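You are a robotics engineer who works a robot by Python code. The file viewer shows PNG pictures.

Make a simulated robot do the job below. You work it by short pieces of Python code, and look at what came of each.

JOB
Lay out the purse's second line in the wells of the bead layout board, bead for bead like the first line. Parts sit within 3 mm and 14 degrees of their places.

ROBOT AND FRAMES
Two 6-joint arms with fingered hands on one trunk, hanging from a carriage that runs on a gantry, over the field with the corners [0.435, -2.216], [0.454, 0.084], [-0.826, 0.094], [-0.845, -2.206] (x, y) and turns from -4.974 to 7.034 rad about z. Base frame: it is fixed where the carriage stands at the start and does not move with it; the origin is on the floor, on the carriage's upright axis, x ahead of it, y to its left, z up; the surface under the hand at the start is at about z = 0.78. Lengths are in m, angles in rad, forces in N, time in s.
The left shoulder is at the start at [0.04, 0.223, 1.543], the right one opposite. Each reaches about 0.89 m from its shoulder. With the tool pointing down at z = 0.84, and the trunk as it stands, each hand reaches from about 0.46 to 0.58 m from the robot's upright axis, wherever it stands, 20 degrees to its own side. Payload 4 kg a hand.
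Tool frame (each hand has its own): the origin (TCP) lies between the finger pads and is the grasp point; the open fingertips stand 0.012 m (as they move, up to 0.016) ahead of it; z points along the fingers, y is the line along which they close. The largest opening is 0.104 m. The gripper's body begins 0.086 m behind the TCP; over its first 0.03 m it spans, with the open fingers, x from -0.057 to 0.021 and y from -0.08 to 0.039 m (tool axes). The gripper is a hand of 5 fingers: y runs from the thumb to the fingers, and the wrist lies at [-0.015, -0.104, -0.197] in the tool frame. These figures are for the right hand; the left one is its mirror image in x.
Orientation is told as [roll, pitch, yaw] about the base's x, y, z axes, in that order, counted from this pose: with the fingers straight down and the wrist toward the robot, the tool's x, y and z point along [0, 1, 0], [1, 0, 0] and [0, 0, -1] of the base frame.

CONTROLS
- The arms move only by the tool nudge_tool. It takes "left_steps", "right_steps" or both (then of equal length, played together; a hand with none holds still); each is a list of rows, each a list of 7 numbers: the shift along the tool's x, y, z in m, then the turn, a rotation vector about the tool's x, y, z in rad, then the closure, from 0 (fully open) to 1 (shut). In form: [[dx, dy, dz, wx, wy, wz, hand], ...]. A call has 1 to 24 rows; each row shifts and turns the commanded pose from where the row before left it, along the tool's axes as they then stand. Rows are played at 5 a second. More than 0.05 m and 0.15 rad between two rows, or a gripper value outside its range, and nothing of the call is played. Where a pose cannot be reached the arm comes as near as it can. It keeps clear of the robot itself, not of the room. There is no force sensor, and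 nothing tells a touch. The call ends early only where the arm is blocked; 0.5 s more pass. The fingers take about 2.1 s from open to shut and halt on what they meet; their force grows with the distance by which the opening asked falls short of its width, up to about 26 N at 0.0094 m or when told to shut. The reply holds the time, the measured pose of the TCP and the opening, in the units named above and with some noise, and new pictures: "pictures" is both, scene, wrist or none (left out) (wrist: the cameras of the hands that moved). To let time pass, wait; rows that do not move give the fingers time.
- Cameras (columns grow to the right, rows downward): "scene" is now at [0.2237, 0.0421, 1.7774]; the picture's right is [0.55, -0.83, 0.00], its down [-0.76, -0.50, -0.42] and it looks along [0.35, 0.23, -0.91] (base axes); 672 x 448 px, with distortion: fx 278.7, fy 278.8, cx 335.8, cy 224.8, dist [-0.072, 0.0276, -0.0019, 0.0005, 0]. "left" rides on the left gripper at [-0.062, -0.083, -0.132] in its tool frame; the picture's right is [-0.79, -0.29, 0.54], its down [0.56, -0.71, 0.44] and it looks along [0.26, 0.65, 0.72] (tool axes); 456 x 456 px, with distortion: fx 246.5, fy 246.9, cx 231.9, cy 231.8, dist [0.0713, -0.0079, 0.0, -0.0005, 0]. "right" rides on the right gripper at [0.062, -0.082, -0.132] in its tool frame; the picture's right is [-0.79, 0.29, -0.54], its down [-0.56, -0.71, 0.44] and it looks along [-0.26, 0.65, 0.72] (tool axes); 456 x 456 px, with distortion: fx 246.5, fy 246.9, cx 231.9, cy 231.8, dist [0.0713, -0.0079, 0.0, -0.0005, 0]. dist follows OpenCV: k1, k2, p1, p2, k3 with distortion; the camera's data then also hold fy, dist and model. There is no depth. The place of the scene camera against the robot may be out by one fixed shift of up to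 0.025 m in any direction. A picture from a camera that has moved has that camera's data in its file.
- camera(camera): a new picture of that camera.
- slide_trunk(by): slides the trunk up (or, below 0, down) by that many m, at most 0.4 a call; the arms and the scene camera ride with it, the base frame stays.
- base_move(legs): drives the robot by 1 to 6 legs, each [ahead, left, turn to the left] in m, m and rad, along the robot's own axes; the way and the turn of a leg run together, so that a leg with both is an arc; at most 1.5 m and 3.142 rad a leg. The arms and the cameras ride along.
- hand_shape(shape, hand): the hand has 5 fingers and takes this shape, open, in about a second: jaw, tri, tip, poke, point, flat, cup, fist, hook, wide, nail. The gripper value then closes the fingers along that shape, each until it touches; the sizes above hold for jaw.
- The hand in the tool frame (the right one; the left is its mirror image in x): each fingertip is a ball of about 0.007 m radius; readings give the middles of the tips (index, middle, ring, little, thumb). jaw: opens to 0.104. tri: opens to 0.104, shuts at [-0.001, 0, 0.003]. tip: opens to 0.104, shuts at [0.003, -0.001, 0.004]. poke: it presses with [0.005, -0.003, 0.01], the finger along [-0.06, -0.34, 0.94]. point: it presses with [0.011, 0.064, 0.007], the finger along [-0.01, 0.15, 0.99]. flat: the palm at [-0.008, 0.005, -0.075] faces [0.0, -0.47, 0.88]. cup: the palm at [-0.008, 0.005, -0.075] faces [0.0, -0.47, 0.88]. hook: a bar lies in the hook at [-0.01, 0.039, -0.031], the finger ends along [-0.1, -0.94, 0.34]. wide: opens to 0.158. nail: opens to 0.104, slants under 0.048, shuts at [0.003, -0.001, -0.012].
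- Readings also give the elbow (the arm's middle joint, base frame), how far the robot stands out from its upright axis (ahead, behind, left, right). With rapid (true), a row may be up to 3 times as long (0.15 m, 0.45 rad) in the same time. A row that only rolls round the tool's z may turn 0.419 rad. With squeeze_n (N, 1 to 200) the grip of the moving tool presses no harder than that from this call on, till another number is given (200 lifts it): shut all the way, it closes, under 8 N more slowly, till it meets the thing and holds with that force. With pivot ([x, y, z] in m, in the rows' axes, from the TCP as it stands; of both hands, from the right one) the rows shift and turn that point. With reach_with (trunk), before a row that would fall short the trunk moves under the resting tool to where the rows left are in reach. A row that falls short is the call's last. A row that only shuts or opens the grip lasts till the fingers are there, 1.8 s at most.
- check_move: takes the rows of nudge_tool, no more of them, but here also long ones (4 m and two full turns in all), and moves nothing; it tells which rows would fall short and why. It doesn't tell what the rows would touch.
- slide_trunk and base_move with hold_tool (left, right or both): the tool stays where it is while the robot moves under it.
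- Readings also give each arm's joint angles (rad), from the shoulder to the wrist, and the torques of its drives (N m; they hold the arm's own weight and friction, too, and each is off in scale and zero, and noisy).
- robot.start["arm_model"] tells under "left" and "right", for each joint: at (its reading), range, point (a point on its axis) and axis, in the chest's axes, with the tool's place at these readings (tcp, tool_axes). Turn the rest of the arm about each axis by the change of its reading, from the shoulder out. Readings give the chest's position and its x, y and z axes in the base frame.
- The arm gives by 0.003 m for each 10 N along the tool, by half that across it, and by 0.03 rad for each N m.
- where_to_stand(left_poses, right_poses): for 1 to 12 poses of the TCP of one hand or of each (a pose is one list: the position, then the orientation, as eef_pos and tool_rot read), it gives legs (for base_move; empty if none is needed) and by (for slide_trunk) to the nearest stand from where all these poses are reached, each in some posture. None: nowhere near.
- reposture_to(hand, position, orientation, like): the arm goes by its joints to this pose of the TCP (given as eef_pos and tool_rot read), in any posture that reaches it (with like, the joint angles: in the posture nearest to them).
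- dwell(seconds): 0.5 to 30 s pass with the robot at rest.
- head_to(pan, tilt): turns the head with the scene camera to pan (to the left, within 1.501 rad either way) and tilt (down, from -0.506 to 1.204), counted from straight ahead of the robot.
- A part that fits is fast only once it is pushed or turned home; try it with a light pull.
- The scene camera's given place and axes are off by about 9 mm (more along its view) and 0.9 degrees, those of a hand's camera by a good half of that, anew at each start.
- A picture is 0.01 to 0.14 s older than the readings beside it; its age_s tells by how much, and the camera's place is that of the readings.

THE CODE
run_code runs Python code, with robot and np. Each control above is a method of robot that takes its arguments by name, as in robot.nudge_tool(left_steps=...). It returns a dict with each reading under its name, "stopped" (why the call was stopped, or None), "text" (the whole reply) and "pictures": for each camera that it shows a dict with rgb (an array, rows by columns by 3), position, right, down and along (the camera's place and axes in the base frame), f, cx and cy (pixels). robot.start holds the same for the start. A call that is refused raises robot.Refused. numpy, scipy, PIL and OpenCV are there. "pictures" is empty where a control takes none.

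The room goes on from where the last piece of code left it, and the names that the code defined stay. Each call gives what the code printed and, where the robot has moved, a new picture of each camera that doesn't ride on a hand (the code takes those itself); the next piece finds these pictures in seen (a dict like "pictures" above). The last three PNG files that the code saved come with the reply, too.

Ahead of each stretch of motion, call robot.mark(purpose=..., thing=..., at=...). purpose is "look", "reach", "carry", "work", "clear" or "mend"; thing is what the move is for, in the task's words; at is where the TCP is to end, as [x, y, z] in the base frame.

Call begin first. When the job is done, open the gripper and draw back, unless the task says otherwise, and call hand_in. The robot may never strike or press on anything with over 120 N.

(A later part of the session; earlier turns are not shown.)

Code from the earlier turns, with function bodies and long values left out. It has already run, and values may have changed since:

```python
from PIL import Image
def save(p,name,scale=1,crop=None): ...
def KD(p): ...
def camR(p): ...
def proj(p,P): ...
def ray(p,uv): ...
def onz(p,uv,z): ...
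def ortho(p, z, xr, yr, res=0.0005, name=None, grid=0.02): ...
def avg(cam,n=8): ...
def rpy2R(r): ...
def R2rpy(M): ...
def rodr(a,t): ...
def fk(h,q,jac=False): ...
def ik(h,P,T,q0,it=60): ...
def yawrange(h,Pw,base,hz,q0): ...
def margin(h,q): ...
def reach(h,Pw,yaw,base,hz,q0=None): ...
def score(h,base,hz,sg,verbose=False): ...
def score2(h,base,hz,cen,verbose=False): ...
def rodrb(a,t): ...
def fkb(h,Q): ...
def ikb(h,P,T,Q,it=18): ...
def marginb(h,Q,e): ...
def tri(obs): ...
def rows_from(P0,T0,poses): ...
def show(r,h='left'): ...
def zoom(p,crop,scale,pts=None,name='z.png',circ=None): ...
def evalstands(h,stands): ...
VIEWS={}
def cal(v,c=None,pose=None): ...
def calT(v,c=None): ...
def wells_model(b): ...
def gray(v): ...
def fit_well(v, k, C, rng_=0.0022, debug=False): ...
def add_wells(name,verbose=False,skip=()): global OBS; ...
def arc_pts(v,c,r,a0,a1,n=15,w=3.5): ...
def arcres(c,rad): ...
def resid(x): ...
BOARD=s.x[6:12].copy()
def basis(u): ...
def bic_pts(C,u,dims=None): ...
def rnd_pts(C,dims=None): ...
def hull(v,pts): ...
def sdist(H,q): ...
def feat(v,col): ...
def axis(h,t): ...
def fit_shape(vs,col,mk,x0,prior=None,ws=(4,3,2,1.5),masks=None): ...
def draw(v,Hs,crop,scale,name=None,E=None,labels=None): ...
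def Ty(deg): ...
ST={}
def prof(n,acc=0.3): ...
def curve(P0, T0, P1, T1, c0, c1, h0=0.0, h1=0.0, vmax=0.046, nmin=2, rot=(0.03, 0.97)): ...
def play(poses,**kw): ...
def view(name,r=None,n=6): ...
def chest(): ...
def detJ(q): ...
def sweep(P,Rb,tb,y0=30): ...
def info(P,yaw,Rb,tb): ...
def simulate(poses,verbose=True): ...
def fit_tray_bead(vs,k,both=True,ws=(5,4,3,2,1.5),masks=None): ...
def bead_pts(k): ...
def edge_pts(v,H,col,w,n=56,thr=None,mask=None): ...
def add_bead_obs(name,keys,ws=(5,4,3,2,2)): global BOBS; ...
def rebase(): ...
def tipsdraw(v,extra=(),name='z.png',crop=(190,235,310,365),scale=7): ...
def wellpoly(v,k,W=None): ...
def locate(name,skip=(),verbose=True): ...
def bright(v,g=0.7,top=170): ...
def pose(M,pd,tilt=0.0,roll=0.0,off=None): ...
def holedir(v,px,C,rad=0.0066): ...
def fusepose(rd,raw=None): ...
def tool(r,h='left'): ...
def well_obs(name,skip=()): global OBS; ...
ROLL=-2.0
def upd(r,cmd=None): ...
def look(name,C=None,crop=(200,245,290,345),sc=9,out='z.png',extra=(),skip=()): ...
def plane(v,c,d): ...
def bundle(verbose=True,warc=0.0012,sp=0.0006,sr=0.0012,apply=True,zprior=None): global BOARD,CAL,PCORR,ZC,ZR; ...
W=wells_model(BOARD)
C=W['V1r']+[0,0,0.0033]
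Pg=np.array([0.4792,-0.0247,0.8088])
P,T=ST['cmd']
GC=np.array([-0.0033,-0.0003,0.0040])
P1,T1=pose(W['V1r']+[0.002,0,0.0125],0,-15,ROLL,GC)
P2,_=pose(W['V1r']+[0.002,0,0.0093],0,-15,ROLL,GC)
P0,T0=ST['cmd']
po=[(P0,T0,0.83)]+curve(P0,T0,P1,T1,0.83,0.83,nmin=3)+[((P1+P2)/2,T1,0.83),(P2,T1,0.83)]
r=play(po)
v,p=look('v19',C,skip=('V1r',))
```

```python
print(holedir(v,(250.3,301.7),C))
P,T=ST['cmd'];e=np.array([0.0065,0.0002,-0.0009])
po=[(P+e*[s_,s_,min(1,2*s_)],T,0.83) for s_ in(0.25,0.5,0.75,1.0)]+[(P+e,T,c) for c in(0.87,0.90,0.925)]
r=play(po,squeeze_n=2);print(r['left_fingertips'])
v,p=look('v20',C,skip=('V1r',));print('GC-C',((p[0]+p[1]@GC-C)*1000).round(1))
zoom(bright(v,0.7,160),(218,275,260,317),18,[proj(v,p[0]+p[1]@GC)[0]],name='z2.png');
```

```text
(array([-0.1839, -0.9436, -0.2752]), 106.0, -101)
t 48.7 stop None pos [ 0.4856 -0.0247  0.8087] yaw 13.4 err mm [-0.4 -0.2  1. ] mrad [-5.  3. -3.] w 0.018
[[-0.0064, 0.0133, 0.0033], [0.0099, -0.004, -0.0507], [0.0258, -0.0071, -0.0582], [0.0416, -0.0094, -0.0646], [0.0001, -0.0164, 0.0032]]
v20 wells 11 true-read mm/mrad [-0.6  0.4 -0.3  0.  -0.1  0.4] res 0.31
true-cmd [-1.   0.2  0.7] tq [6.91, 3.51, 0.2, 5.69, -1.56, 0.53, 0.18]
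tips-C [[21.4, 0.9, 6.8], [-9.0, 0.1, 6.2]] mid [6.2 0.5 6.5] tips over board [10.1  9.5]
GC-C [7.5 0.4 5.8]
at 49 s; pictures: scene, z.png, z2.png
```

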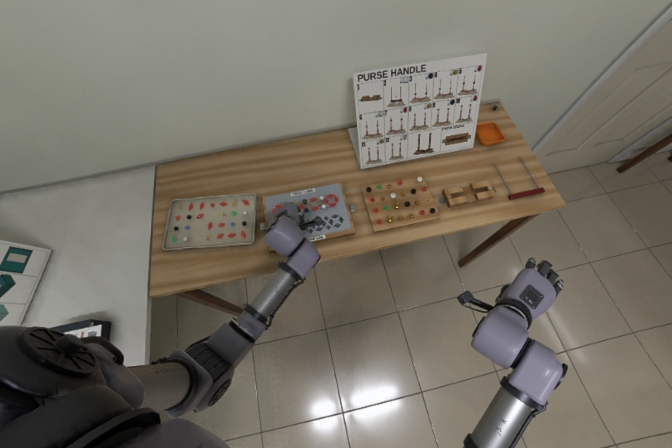

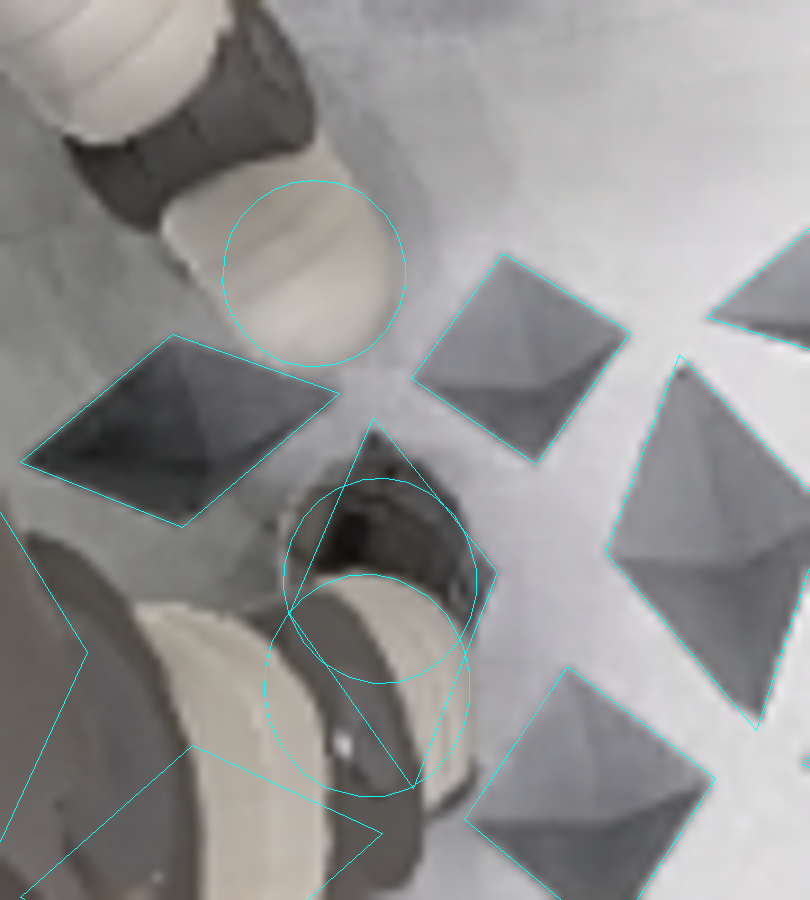

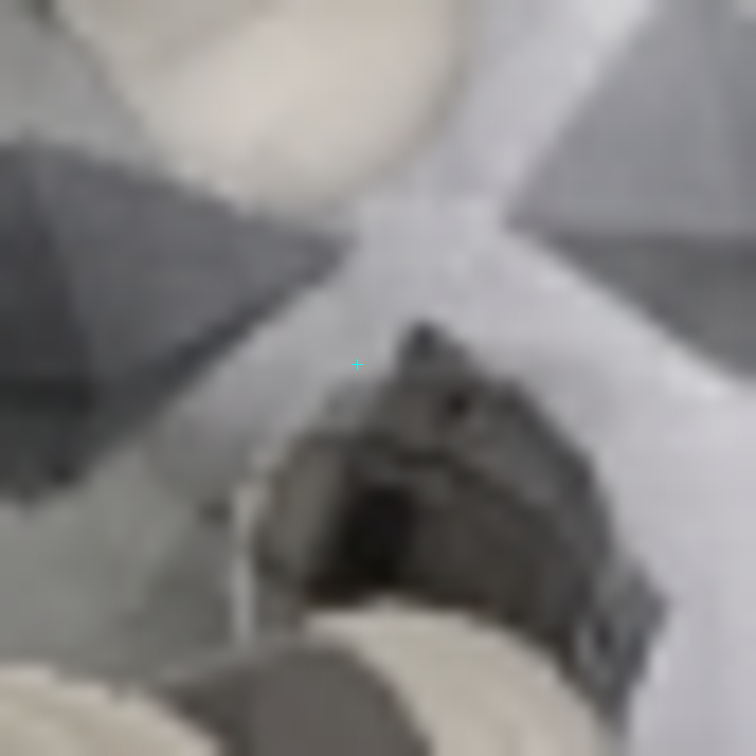

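```python
P,T=ST['cmd'];e=np.array([-0.0050,-0.0003,-0.0003])
po=[(P+e*s_,T,c) for s_,c in((0.25,0.925),(0.5,0.93),(0.75,0.935),(1.0,0.94))]
r=play(po+[po[-1]],squeeze_n=4);print(r['left_fingertips'])
v,p=look('v21',C,skip=('V1r',));print('GC-C',((p[0]+p[1]@GC-C)*1000).round(1))
zoom(bright(v,0.7,160),(218,275,260,317),18,[proj(v,p[0]+p[1]@GC)[0]],name='z2.png');
```

```text
t 52.7 stop None pos [ 0.4806 -0.0241  0.8081] yaw 13.3 err mm [-0.4  0.8  0.7] mrad [-2.  0. -3.] w 0.0162
[[-0.0059, 0.0098, 0.003], [0.0102, -0.0029, -0.0549], [0.0274, -0.006, -0.0622], [0.0433, -0.0084, -0.0691], [0.0004, -0.0115, 0.0018]]
v21 wells 11 true-read mm/mrad [ 0.3 -0.6  0.4 -0.1 -0.   0.6] res 0.39
true-cmd [-0.1  0.2  1.1] tq [5.9, 2.48, 0.02, 5.84, -1.41, 0.21, 0.1]
tips-C [[13.8, 0.3, 7.2], [-8.4, 1.6, 7.4]] mid [2.7 0.9 7.3] tips over board [10.5 10.7]
GC-C [3.4 0.1 5.9]
at 53 s; pictures: scene, z.png, z2.png
```

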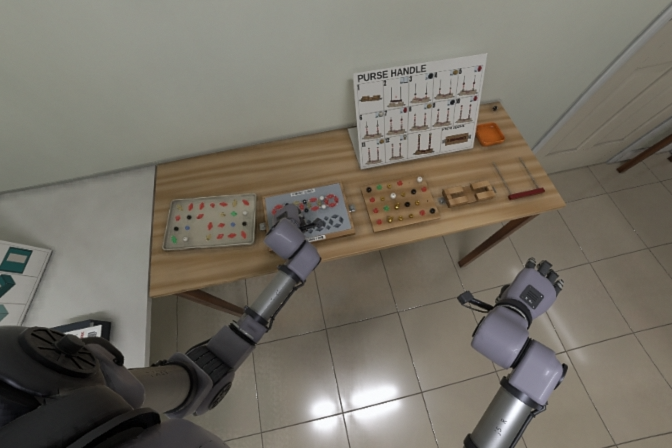

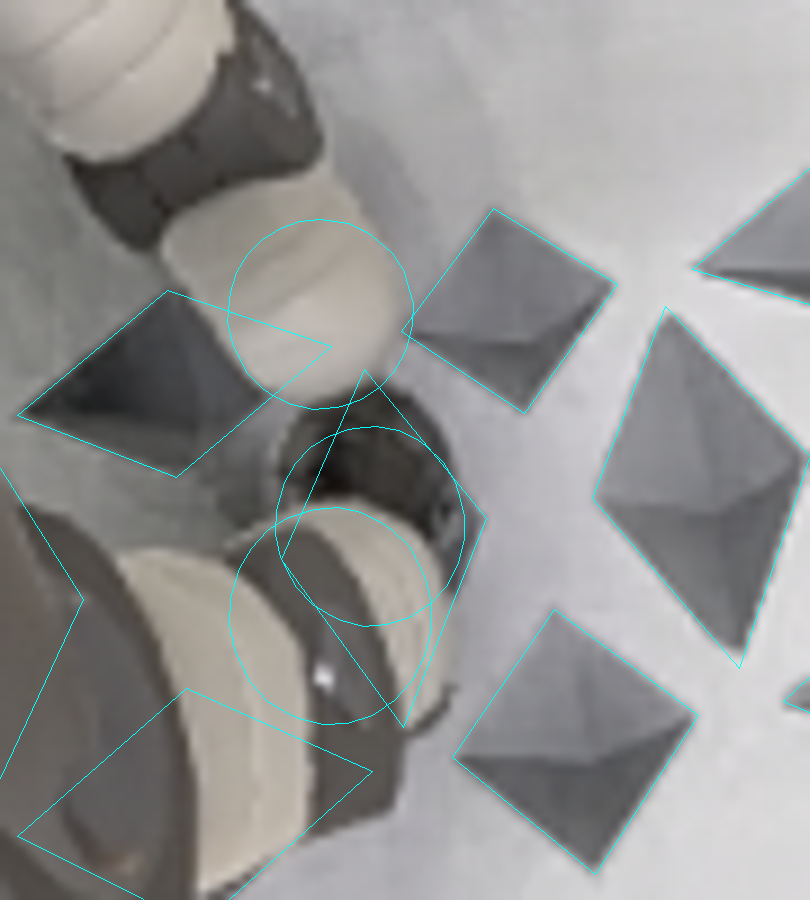

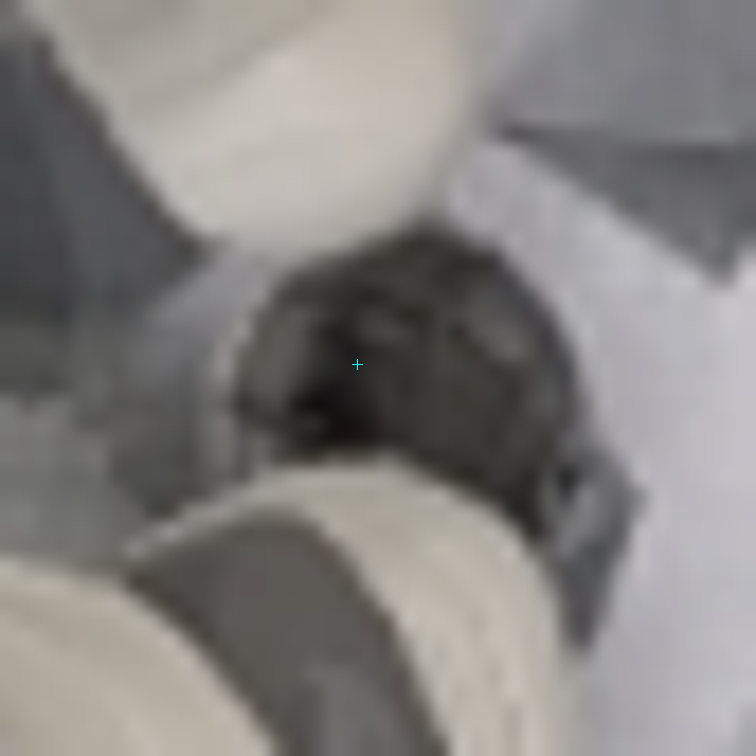

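```python
P,T=ST['cmd']
r=play([(P+[0,0,d],T,0.94) for d in(0.001,0.0025,0.0045,0.0065)]);print(r['left_fingertips'])
v,p=look('v22',C,skip=('V1r',));print('GC-C',((p[0]+p[1]@GC-C)*1000).round(1))
zoom(bright(v,0.7,160),(218,275,260,317),18,[proj(v,p[0]+p[1]@GC)[0]],name='z2.png');
```

```text
t 54.0 stop None pos [ 0.4813 -0.0241  0.8134] yaw 13.3 err mm [ 0.2  0.8 -0.5] mrad [-1. -0. -3.] w 0.0123
[[-0.0067, 0.0088, 0.0031], [0.0102, -0.0029, -0.0549], [0.0274, -0.006, -0.0622], [0.0421, -0.0085, -0.0677], [-0.0004, -0.0094, 0.0016]]
v22 wells 12 true-read mm/mrad [ 0.1 -0.7  0.3 -0.3 -0.   1.3] res 0.34
true-cmd [ 0.4  0.1 -0.2] tq [7.11, 2.28, 0.21, 6.55, -1.4, 0.44, 0.14]
tips-C [[13.5, -0.8, 12.6], [-5.7, 1.3, 12.9]] mid [ 3.9  0.2 12.8] tips over board [15.9 16.2]
GC-C [ 3.9  0.  11.1]
at 54 s; pictures: scene, z.png, z2.png
```

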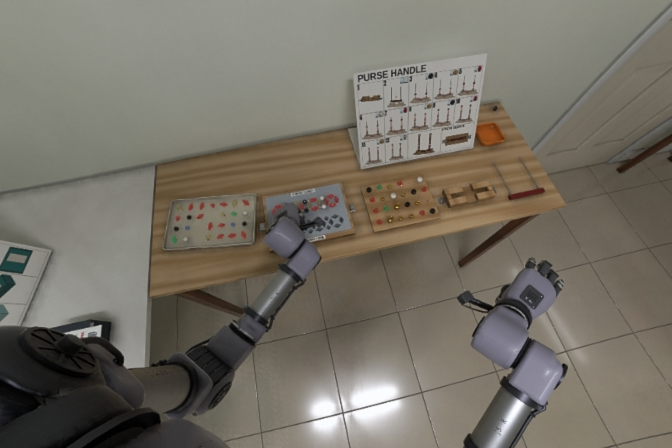

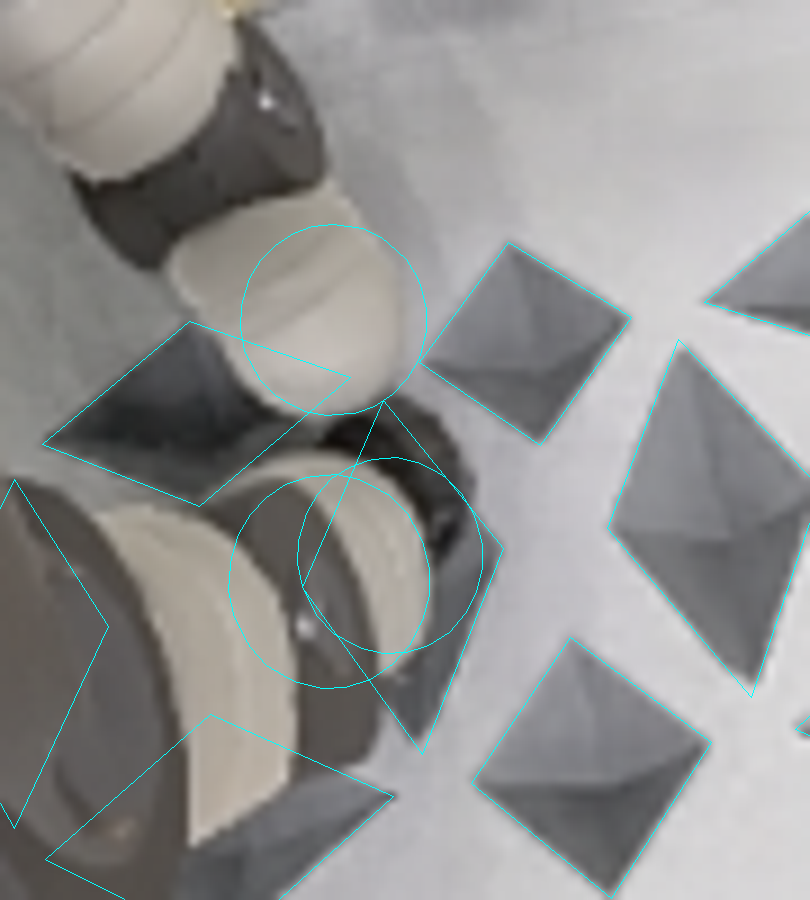

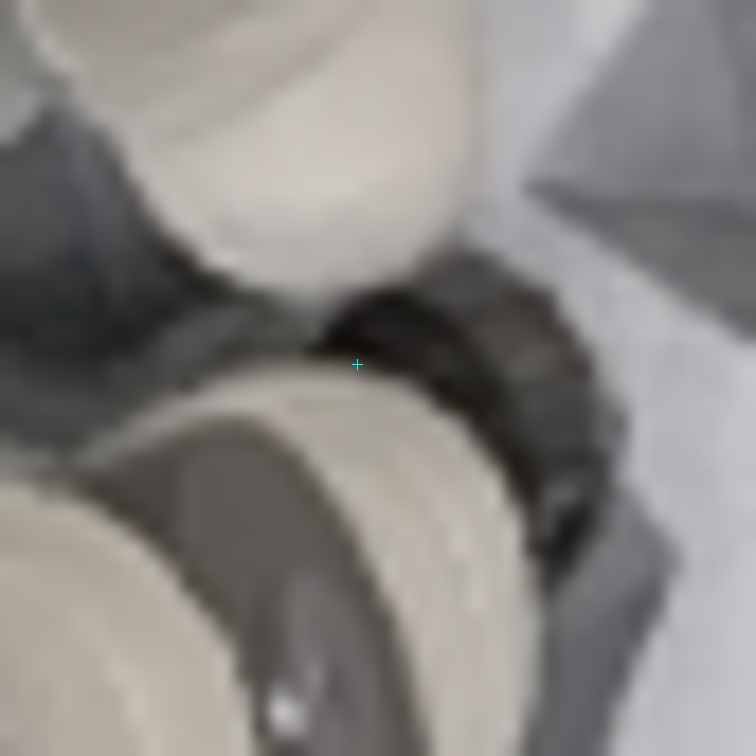

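```python
P,T=ST['cmd']
r=play([(P+[0,0,d],T,0.94) for d in(0.002,0.004)]);print(r['left_fingertips'])
v,p=look('v23',C,skip=('V1r',));print('GC-C',((p[0]+p[1]@GC-C)*1000).round(1))
zoom(bright(v,0.7,160),(218,275,266,323),16,[proj(v,p[0]+p[1]@GC)[0]],name='z2.png');
```

```text
t 55.0 stop None pos [ 0.4814 -0.0245  0.8173] yaw 13.3 err mm [ 0.4  0.4 -0.6] mrad [-1. -1. -3.] w 0.0097
[[-0.0056, 0.0059, 0.0028], [0.0111, -0.0038, -0.0529], [0.0254, -0.0072, -0.0601], [0.0419, -0.0099, -0.0659], [-0.0001, -0.0062, 0.0009]]
v23 wells 12 true-read mm/mrad [ 0.1 -0.3  0.4 -0.2 -0.   0.9] res 0.27
true-cmd [ 0.5  0.1 -0.2] tq [6.97, 1.64, -0.15, 6.46, -1.41, 0.51, 0.14]
tips-C [[10.5, -0.5, 16.6], [-2.6, 2.4, 17.4]] mid [ 4.  1. 17.] tips over board [19.9 20.7]
GC-C [ 4.  -0.  15.1]
at 55 s; pictures: scene, z.png, z2.png
```

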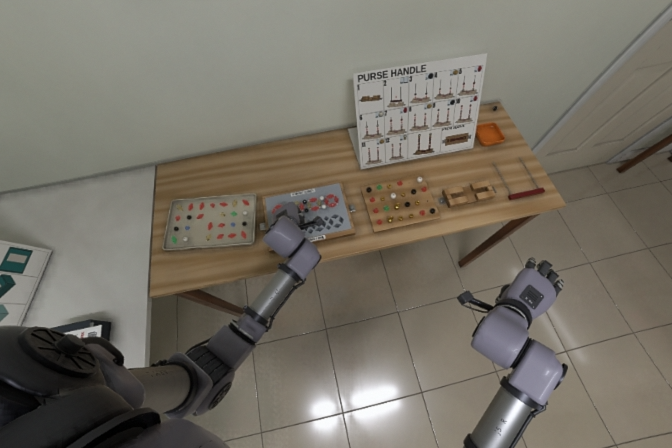

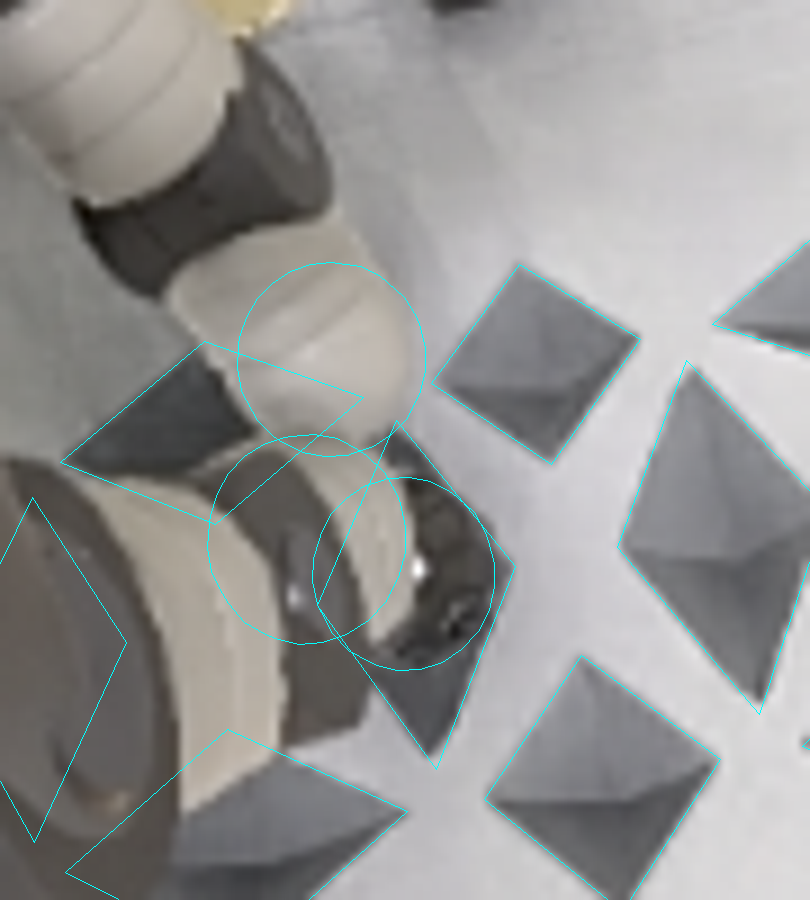

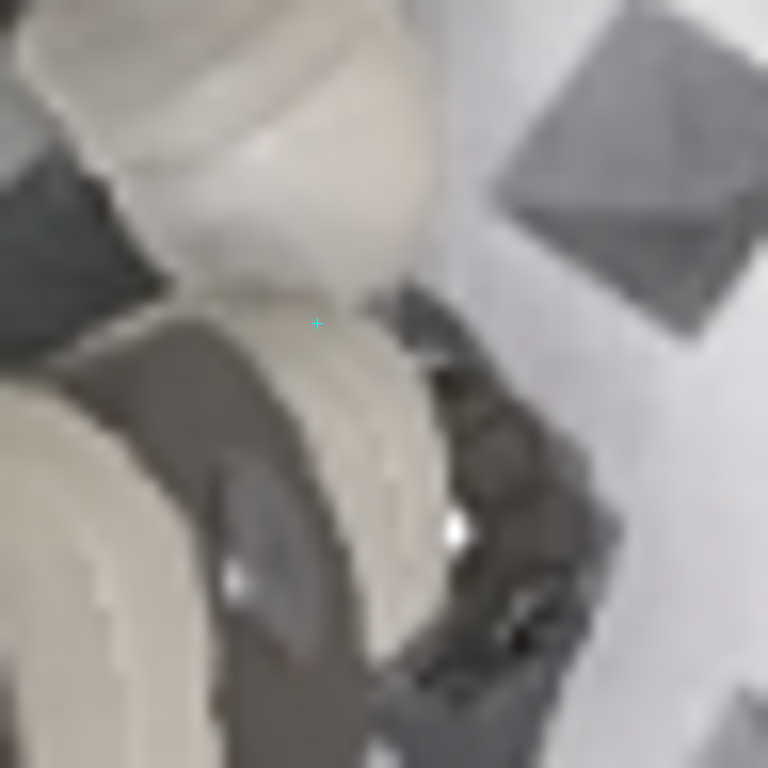

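```python
print(holedir(v,(251,313.6),C))
ST['cmd']=(p[0].copy(),ST['cmd'][1]);P,T=ST['cmd']
Pn=np.r_[W['V1r'][:2],BOARD[2]+0.034]-Ty(10)@[-0.004,-0.001,0]
r=play(curve(P,T,Pn,Ty(10),0.94,0.6,h0=0.006,nmin=3))
r=robot.hand_shape(shape='nail',hand='left');upd(r,ST['cmd'])
r=play([(Pn,Ty(10),0.79)],squeeze_n=5);print(r['left_fingertips'])
v,p=look('v24',C,skip=('V1r',),crop=(180,220,300,400),sc=6)
```

```text
(array([-0.7315, -0.6636,  0.157 ]), 81.0, -138)
t 56.0 stop None pos [ 0.4782 -0.0246  0.8311] yaw 10.0 err mm [-0.2  0.3  0.8] mrad [-6.  0. -0.] w 0.0368
t 59.3 stop None pos [ 0.478  -0.0243  0.8311] yaw 10.0 err mm [-0.4  0.6  0.8] mrad [-6. -1.  0.] w 0.0218
[[-0.0069, 0.0166, -0.0125], [0.0107, -0.0036, -0.0468], [0.0265, -0.0071, -0.0548], [0.0417, -0.0094, -0.0623], [0.0004, -0.0202, -0.0129]]
v24 wells 13 true-read mm/mrad [ 0.2 -0.3 -0.2 -0.2 -0.   0.7] res 0.29
true-cmd [-0.2  0.2  0.6] tq [8.33, 0.76, 0.09, 6.53, -1.44, 0.35, 0.15]
tips-C [[17.6, 0.5, 43.8], [-19.9, 1.3, 44.2]] mid [-1.2  0.9 44. ] tips over board [47.1 47.5]
at 59 s; pictures: scene, z.png
```

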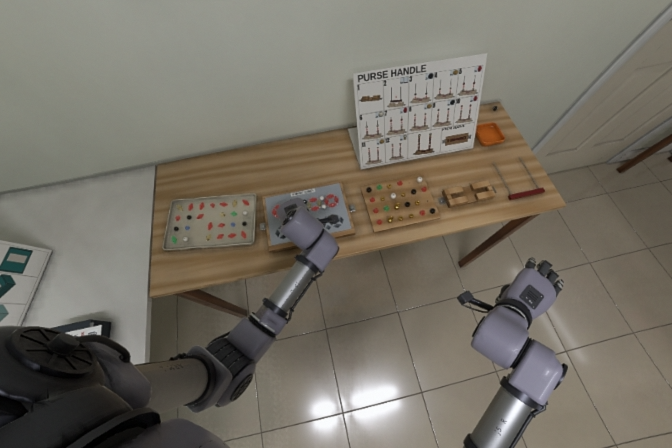

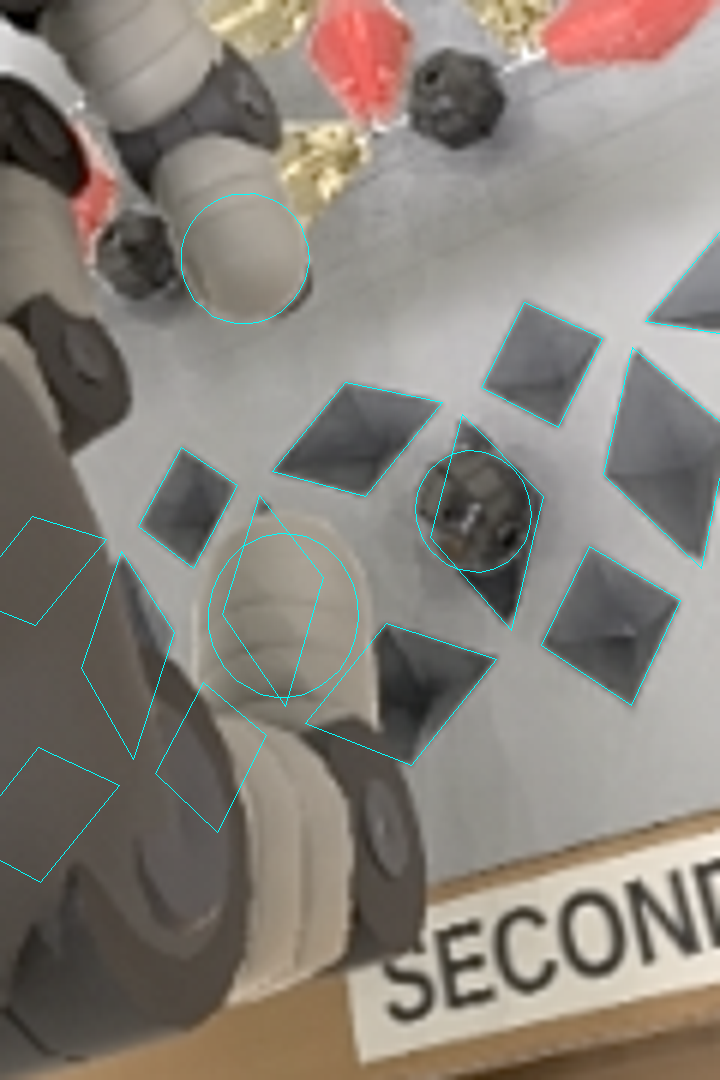

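```python
u=holedir(v,(264.8,307.8),C);print(u)
GN=np.array([-0.0034,-0.0009,-0.0125])
ST['cmd']=(p[0].copy(),p[1].copy());P,T=ST['cmd']
T1=Ty(11);P1=W['V1r']+[0,0,0.0078]-T1@GN
po=curve(P,T,P1,T1,0.79,0.79,vmax=0.011,h1=0.008)
r=play(po);print(r['left_fingertips'])
v,p=look('v25',C,skip=('V1r',),crop=(180,220,300,400),sc=6);print('GN-C',((p[0]+p[1]@GN-C)*1000).round(1))
```

```text
(array([-0.6386, -0.7424,  0.2024]), 78.3, -131)
t 60.8 stop None pos [ 0.4782 -0.0252  0.7917] yaw 10.6 err mm [-0.1  0.3  0.1] mrad [ 4. -3. -8.] w 0.0224
[[-0.0069, 0.0166, -0.0125], [0.0107, -0.0036, -0.0468], [0.0265, -0.0071, -0.0548], [0.0417, -0.0094, -0.0623], [-0.0002, -0.019, -0.0133]]
v25 wells 8 true-read mm/mrad [-0.4 -0.6  0.3 -0.1 -0.   0.4] res 0.3
true-cmd [-0.5 -0.4  0.4] tq [8.86, 0.65, 0.14, 6.14, -1.5, 0.34, 0.19]
tips-C [[17.2, -0.6, 4.9], [-19.0, -0.6, 5.6]] mid [-0.9 -0.6  5.3] tips over board [8.2 8.9]
GN-C [-0.6 -0.4  4.9]
at 61 s; pictures: scene, z.png
```

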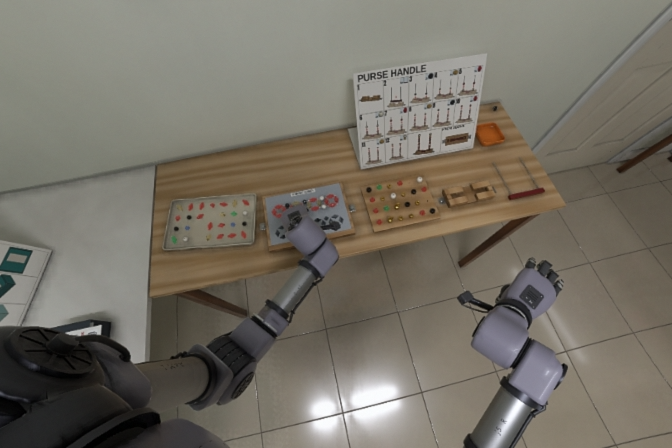

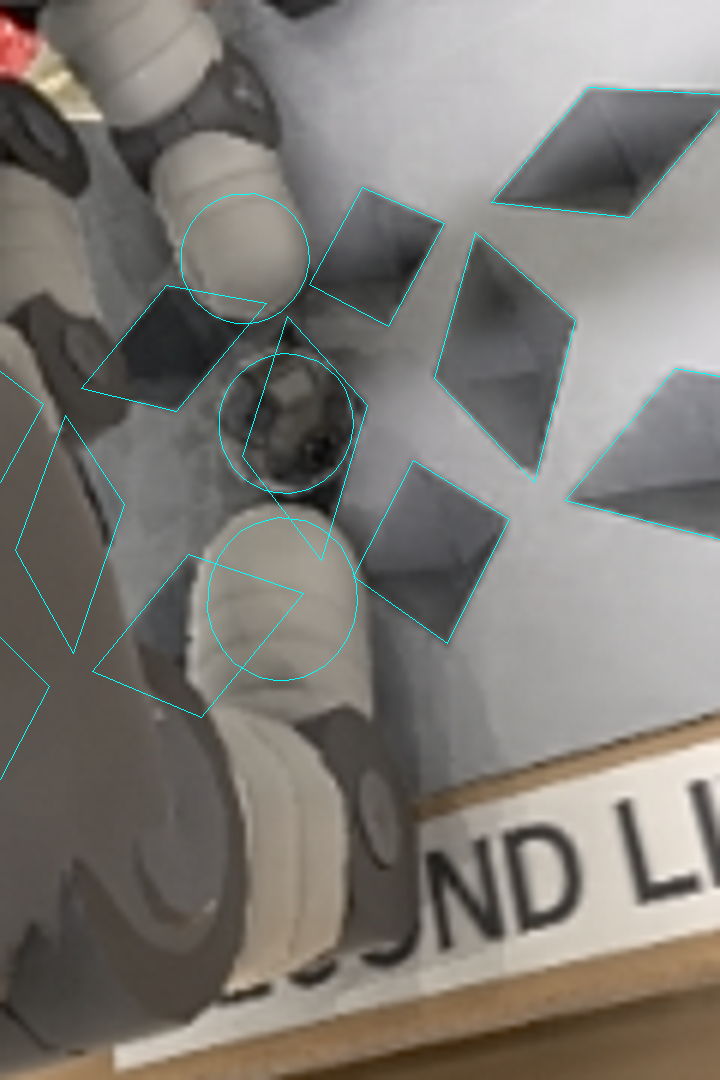

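```python
P,T=ST['cmd'];P1=P+[0.0004,0.0003,-0.0012]
r=play([(P1,T,0.79),(P1,T,1.0)],squeeze_n=5);print(r['left_fingertips'])
v,p=look('v26',C,skip=('V1r',),crop=(190,240,280,350),sc=9);print('GN-C',((p[0]+p[1]@GN-C)*1000).round(1))
```

```text
t 62.0 stop None pos [ 0.4785 -0.0257  0.7912] yaw 10.6 err mm [-0.3 -0.5  0.8] mrad [ 3. -3. -7.] w 0.0111
[[-0.007, 0.0102, -0.0134], [0.0091, -0.0041, -0.0491], [0.0265, -0.0064, -0.0577], [0.0425, -0.0096, -0.0631], [-0.0006, -0.0142, -0.0133]]
v26 wells 8 true-read mm/mrad [-0.  -0.1 -0.2 -0.1 -0.   0.5] res 0.32
true-cmd [-0.3 -0.6  0.6] tq [7.62, 0.45, 0.16, 5.91, -1.3, 0.16, 0.14]
tips-C [[11.6, -1.8, 4.8], [-13.5, -0.0, 4.7]] mid [-1.  -0.9  4.7] tips over board [8.1 8. ]
GN-C [ 0.  -0.3  3.9]
at 62 s; pictures: scene, z.png
```

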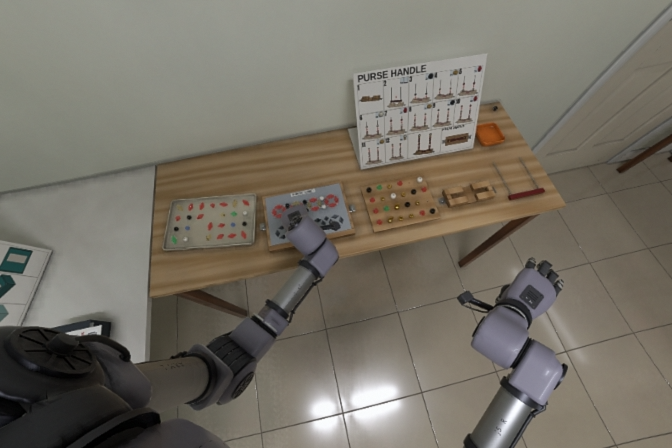

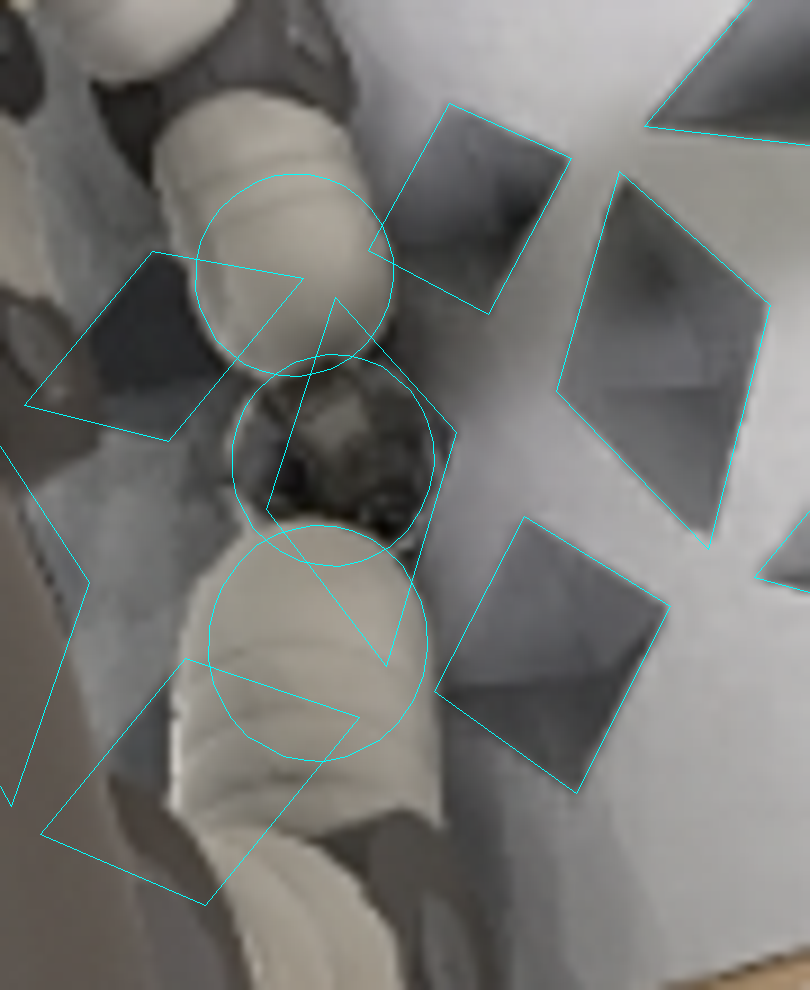

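```python
P,T=ST['cmd']
r=play([(P+[0,0,d],T,1.0) for d in(0.0,0.003,0.009)]);print(r['left_fingertips'])
v,p=look('v27',C,skip=('V1r',),crop=(190,240,280,350),sc=9);print('GN-C',((p[0]+p[1]@GN-C)*1000).round(1))
```

```text
t 63.0 stop None pos [ 0.4777 -0.0253  0.7991] yaw 10.6 err mm [-1.1 -0.1 -0.3] mrad [ 4. -2. -7.] w 0.0089
[[-0.0069, 0.0088, -0.0118], [0.01, -0.0027, -0.0568], [0.0268, -0.0047, -0.064], [0.044, -0.0077, -0.0687], [-0.0002, -0.0139, -0.0121]]
v27 wells 10 true-read mm/mrad [ 0.7 -0.4 -0.4 -0.1 -0.   0.2] res 0.24
true-cmd [-0.4 -0.5 -0.7] tq [8.39, 0.24, 0.31, 6.01, -1.43, 0.23, 0.08]
tips-C [[10.1, -1.8, 10.9], [-13.4, 0.6, 11.1]] mid [-1.6 -0.6 11. ] tips over board [14.2 14.4]
GN-C [-0.  -0.2 11.5]
at 63 s; pictures: scene, z.png
```

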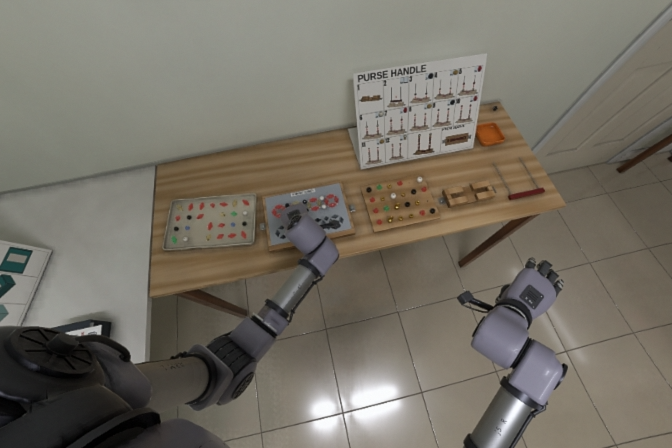

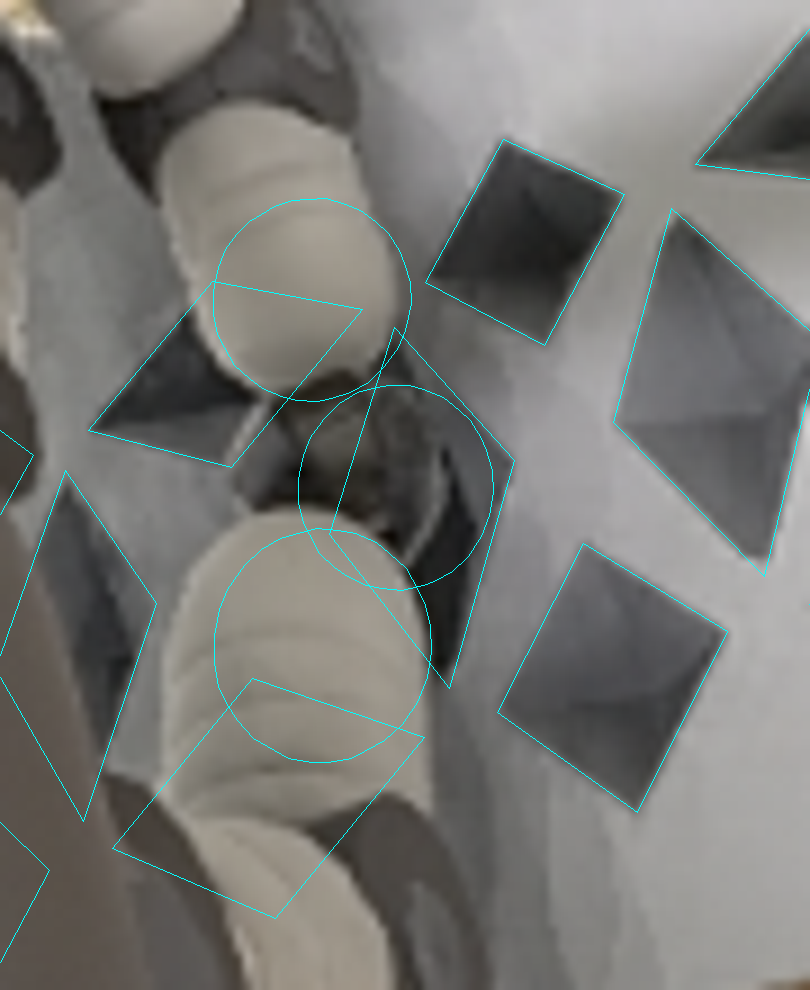

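```python
v26=cal(VIEWS['v26'],None,locate('v26',('V1r',),False));print(holedir(v26,(232.3,296.7),C))
a16=avg('left',20)
ims=[zoom(bright(x,0.6,130),(208,272,248,312),13,name=None) for x in(VIEWS['v26'],a16)]
Image.fromarray(np.hstack(ims)).save('z2.png')
vt=calT(VIEWS['v27']);print([proj(vt,GN+[0,0,d])[0] for d in(0,0.003,0.004,0.005,0.006)])
print('bead in tool at grip',locate('v26',('V1r',),False)[1].T@(C-locate('v26',('V1r',),False)[0]))
```

```text
(array([-0.8201, -0.5679,  0.0702]), 86.0, -145)
[array([223.2814, 288.445 ]), array([226.0827, 289.7996]), array([226.999, 290.243]), array([227.9068, 290.6825]), array([228.8063, 291.118 ])]
bead in tool at grip [-0.0031 -0.0009 -0.0086]
at 63 s; pictures: z2.png
```

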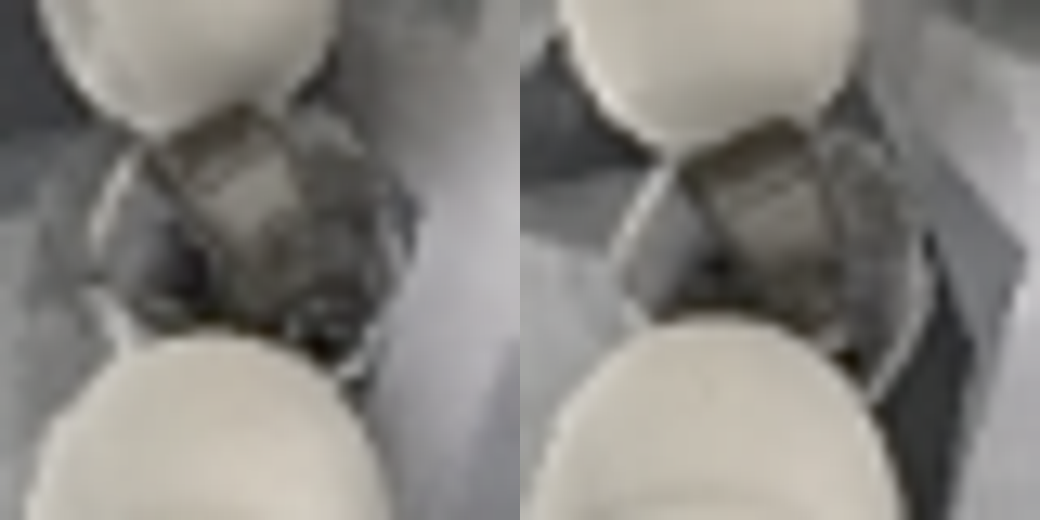

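```python
SK=11.0
def in_hand(name,px,z):
    vt=calT(VIEWS[name]);d=ray(vt,px)[0];return vt['position']+d*(z-vt['position'][2])/d[2]
HB=in_hand('v27',(226.9,292.4),-0.0082);ut=holedir(calT(VIEWS['v27']),(232.5,299.6),HB)[0];print('HB',HB,'hole in tool',ut,p[1]@ut)
tips=np.array(ST['r']['left_fingertips'])[[0,4]]
for pd,tl,ro in[(20,30,-6),(15,28,-6),(20,25,-4)]:
    Pp,Tp=pose(W['R1f']+[0.0034,0.0034,0.0072],pd,tl,ro,HB);u=Tp@ut;u*=np.sign(u[2])
    print(pd,tl,ro,'tips h',((Pp+tips@Tp.T)[:,2]-BOARD[2]).round(4),'hole',np.degrees(np.arccos(u[2])).round(),np.degrees(np.arctan2(u[1],u[0])).round())
```

```text
HB [-0.0027 -0.0019 -0.0082] hole in tool [-0.3311 -0.9433 -0.0242] [-0.8662 -0.4993  0.0211]
20 30 -6 tips h [0.0105 0.0094] hole 71.0 48.0
15 28 -6 tips h [0.0106 0.0094] hole 72.0 44.0
20 25 -4 tips h [0.0104 0.01  ] hole 75.0 49.0
at 63 s; pictures: none, as the robot has not moved
```

```python
ST['cmd']=(p[0]+[0,0,0.0004],p[1].copy())
Cb=W['R1f']+[0.0036,0.0036,0.0074]
Pp,Tp=pose(Cb,15,28,-6,HB)
robot.mark(purpose='mend',thing='black bead to its well in the second line',at=list(Pp))
po=curve(*ST['cmd'],Pp,Tp,1,1,h0=0.008,h1=0.008,nmin=7,rot=(0.05,0.8));assert simulate(po)
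print([round(float((a+b@HB)[2]-BOARD[2]),4) for a,b,c in po])
r=play(po);print(r['left_fingertips'])
v,p=look('v28',Cb,skip=('R1f',),crop=(190,240,280,350),sc=9);print('bead-well',((p[0]+p[1]@HB-W['R1f'])*1000).round(1))
```

```text
sim n 8 err 0.0000 maxdq 0.18 lim/det [ 0.29 37.57] True
[0.0123, 0.0153, 0.0173, 0.0171, 0.0154, 0.0119, 0.0087, 0.0074]
t 65.1 stop None pos [ 0.4983 -0.0304  0.7998] yaw 25.0 err mm [0.3 0.2 1.7] mrad [3. 2. 2.] w 0.0075
[[-0.0069, 0.0088, -0.0118], [0.0096, -0.0031, -0.0556], [0.0276, -0.0053, -0.0637], [0.0424, -0.0081, -0.0672], [-0.0002, -0.0139, -0.0121]]
v28 wells 8 true-read mm/mrad [ 0.2  0.1 -0.5 -0.2  0.1  0.8] res 0.51
true-cmd [0.5 0.2 1.2] tq [12.53, -0.48, 0.02, 4.9, -0.97, -0.1, 0.11]
tips-C [[12.2, -0.3, 4.6], [-11.1, -4.6, 3.5]] mid [ 0.5 -2.4  4. ] tips over board [12.  10.9]
bead-well [4.2 3.8 8.6]
at 65 s; pictures: scene, z.png
```

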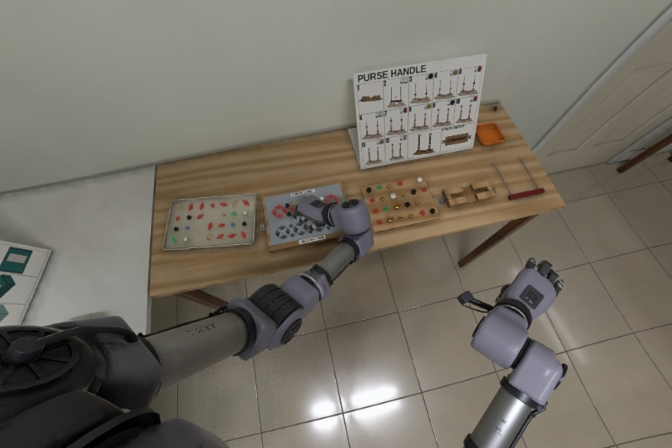

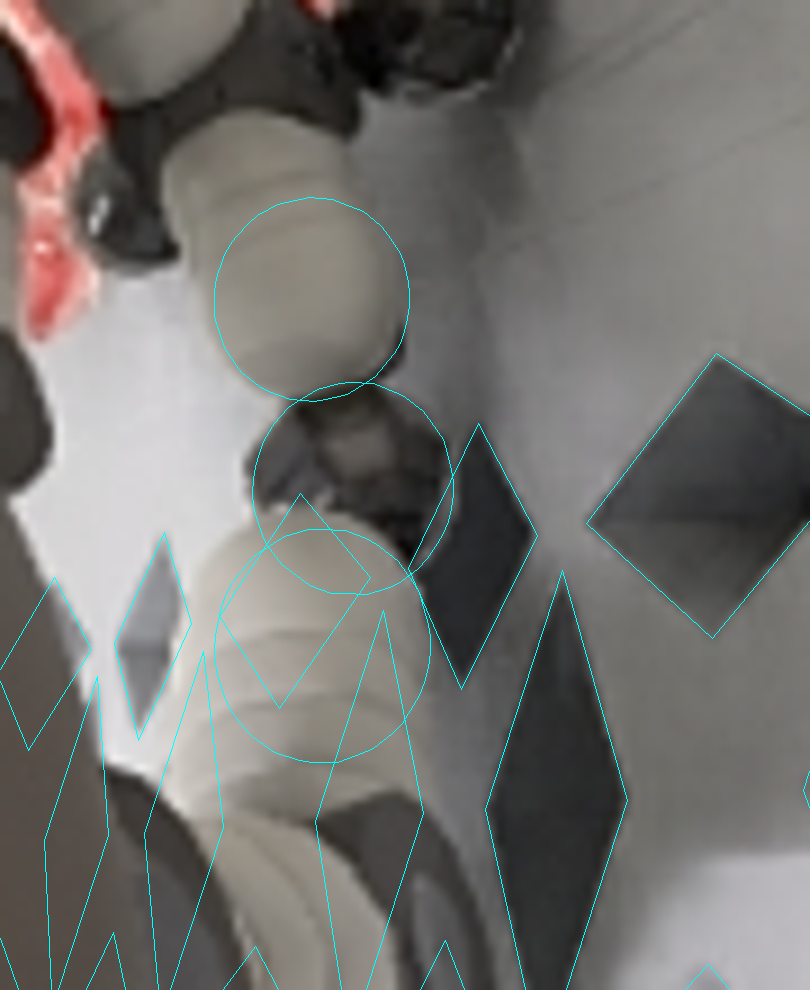

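```python
P,T=ST['cmd'];P1=P+[-0.0007,-0.0003,-0.0008]
r=play([(P1,T,1.0),(P1,T,1.0),(P1,T,0.78)])
C=W['R1f']+[0,0,0.0038]
v,p=look('v29',C,skip=('R1f',),crop=(190,240,280,350),sc=9)
c=proj(v,C)[0].astype(int);print(c,'upright hole px',proj(v,C+[0,0,0.0066]))
zoom(bright(avg('left',16),0.6,120),(c[0]-18,c[1]-18,c[0]+18,c[1]+18),20,proj(v,[C,C+[0,0,0.0066]]),name='z2.png');
```

```text
t 67.0 stop None pos [ 0.4969 -0.0295  0.7972] yaw 25.0 err mm [-0.4  1.3 -0.1] mrad [3. 5. 2.] w 0.0258
v29 wells 7 true-read mm/mrad [ 0.4 -0.4 -0.1 -0.2  0.   0.4] res 0.63
true-cmd [ 0.   0.9 -0.2] tq [14.08, -0.61, -0.04, 4.92, -1.36, -0.3, 0.23]
tips-C [[25.3, 7.4, 6.9], [-13.0, -3.2, 4.5]] mid [6.2 2.1 5.7] tips over board [10.7  8.3]
[233 297] upright hole px [[223.6397 295.2454]]
at 67 s; pictures: scene, z.png, z2.png
```

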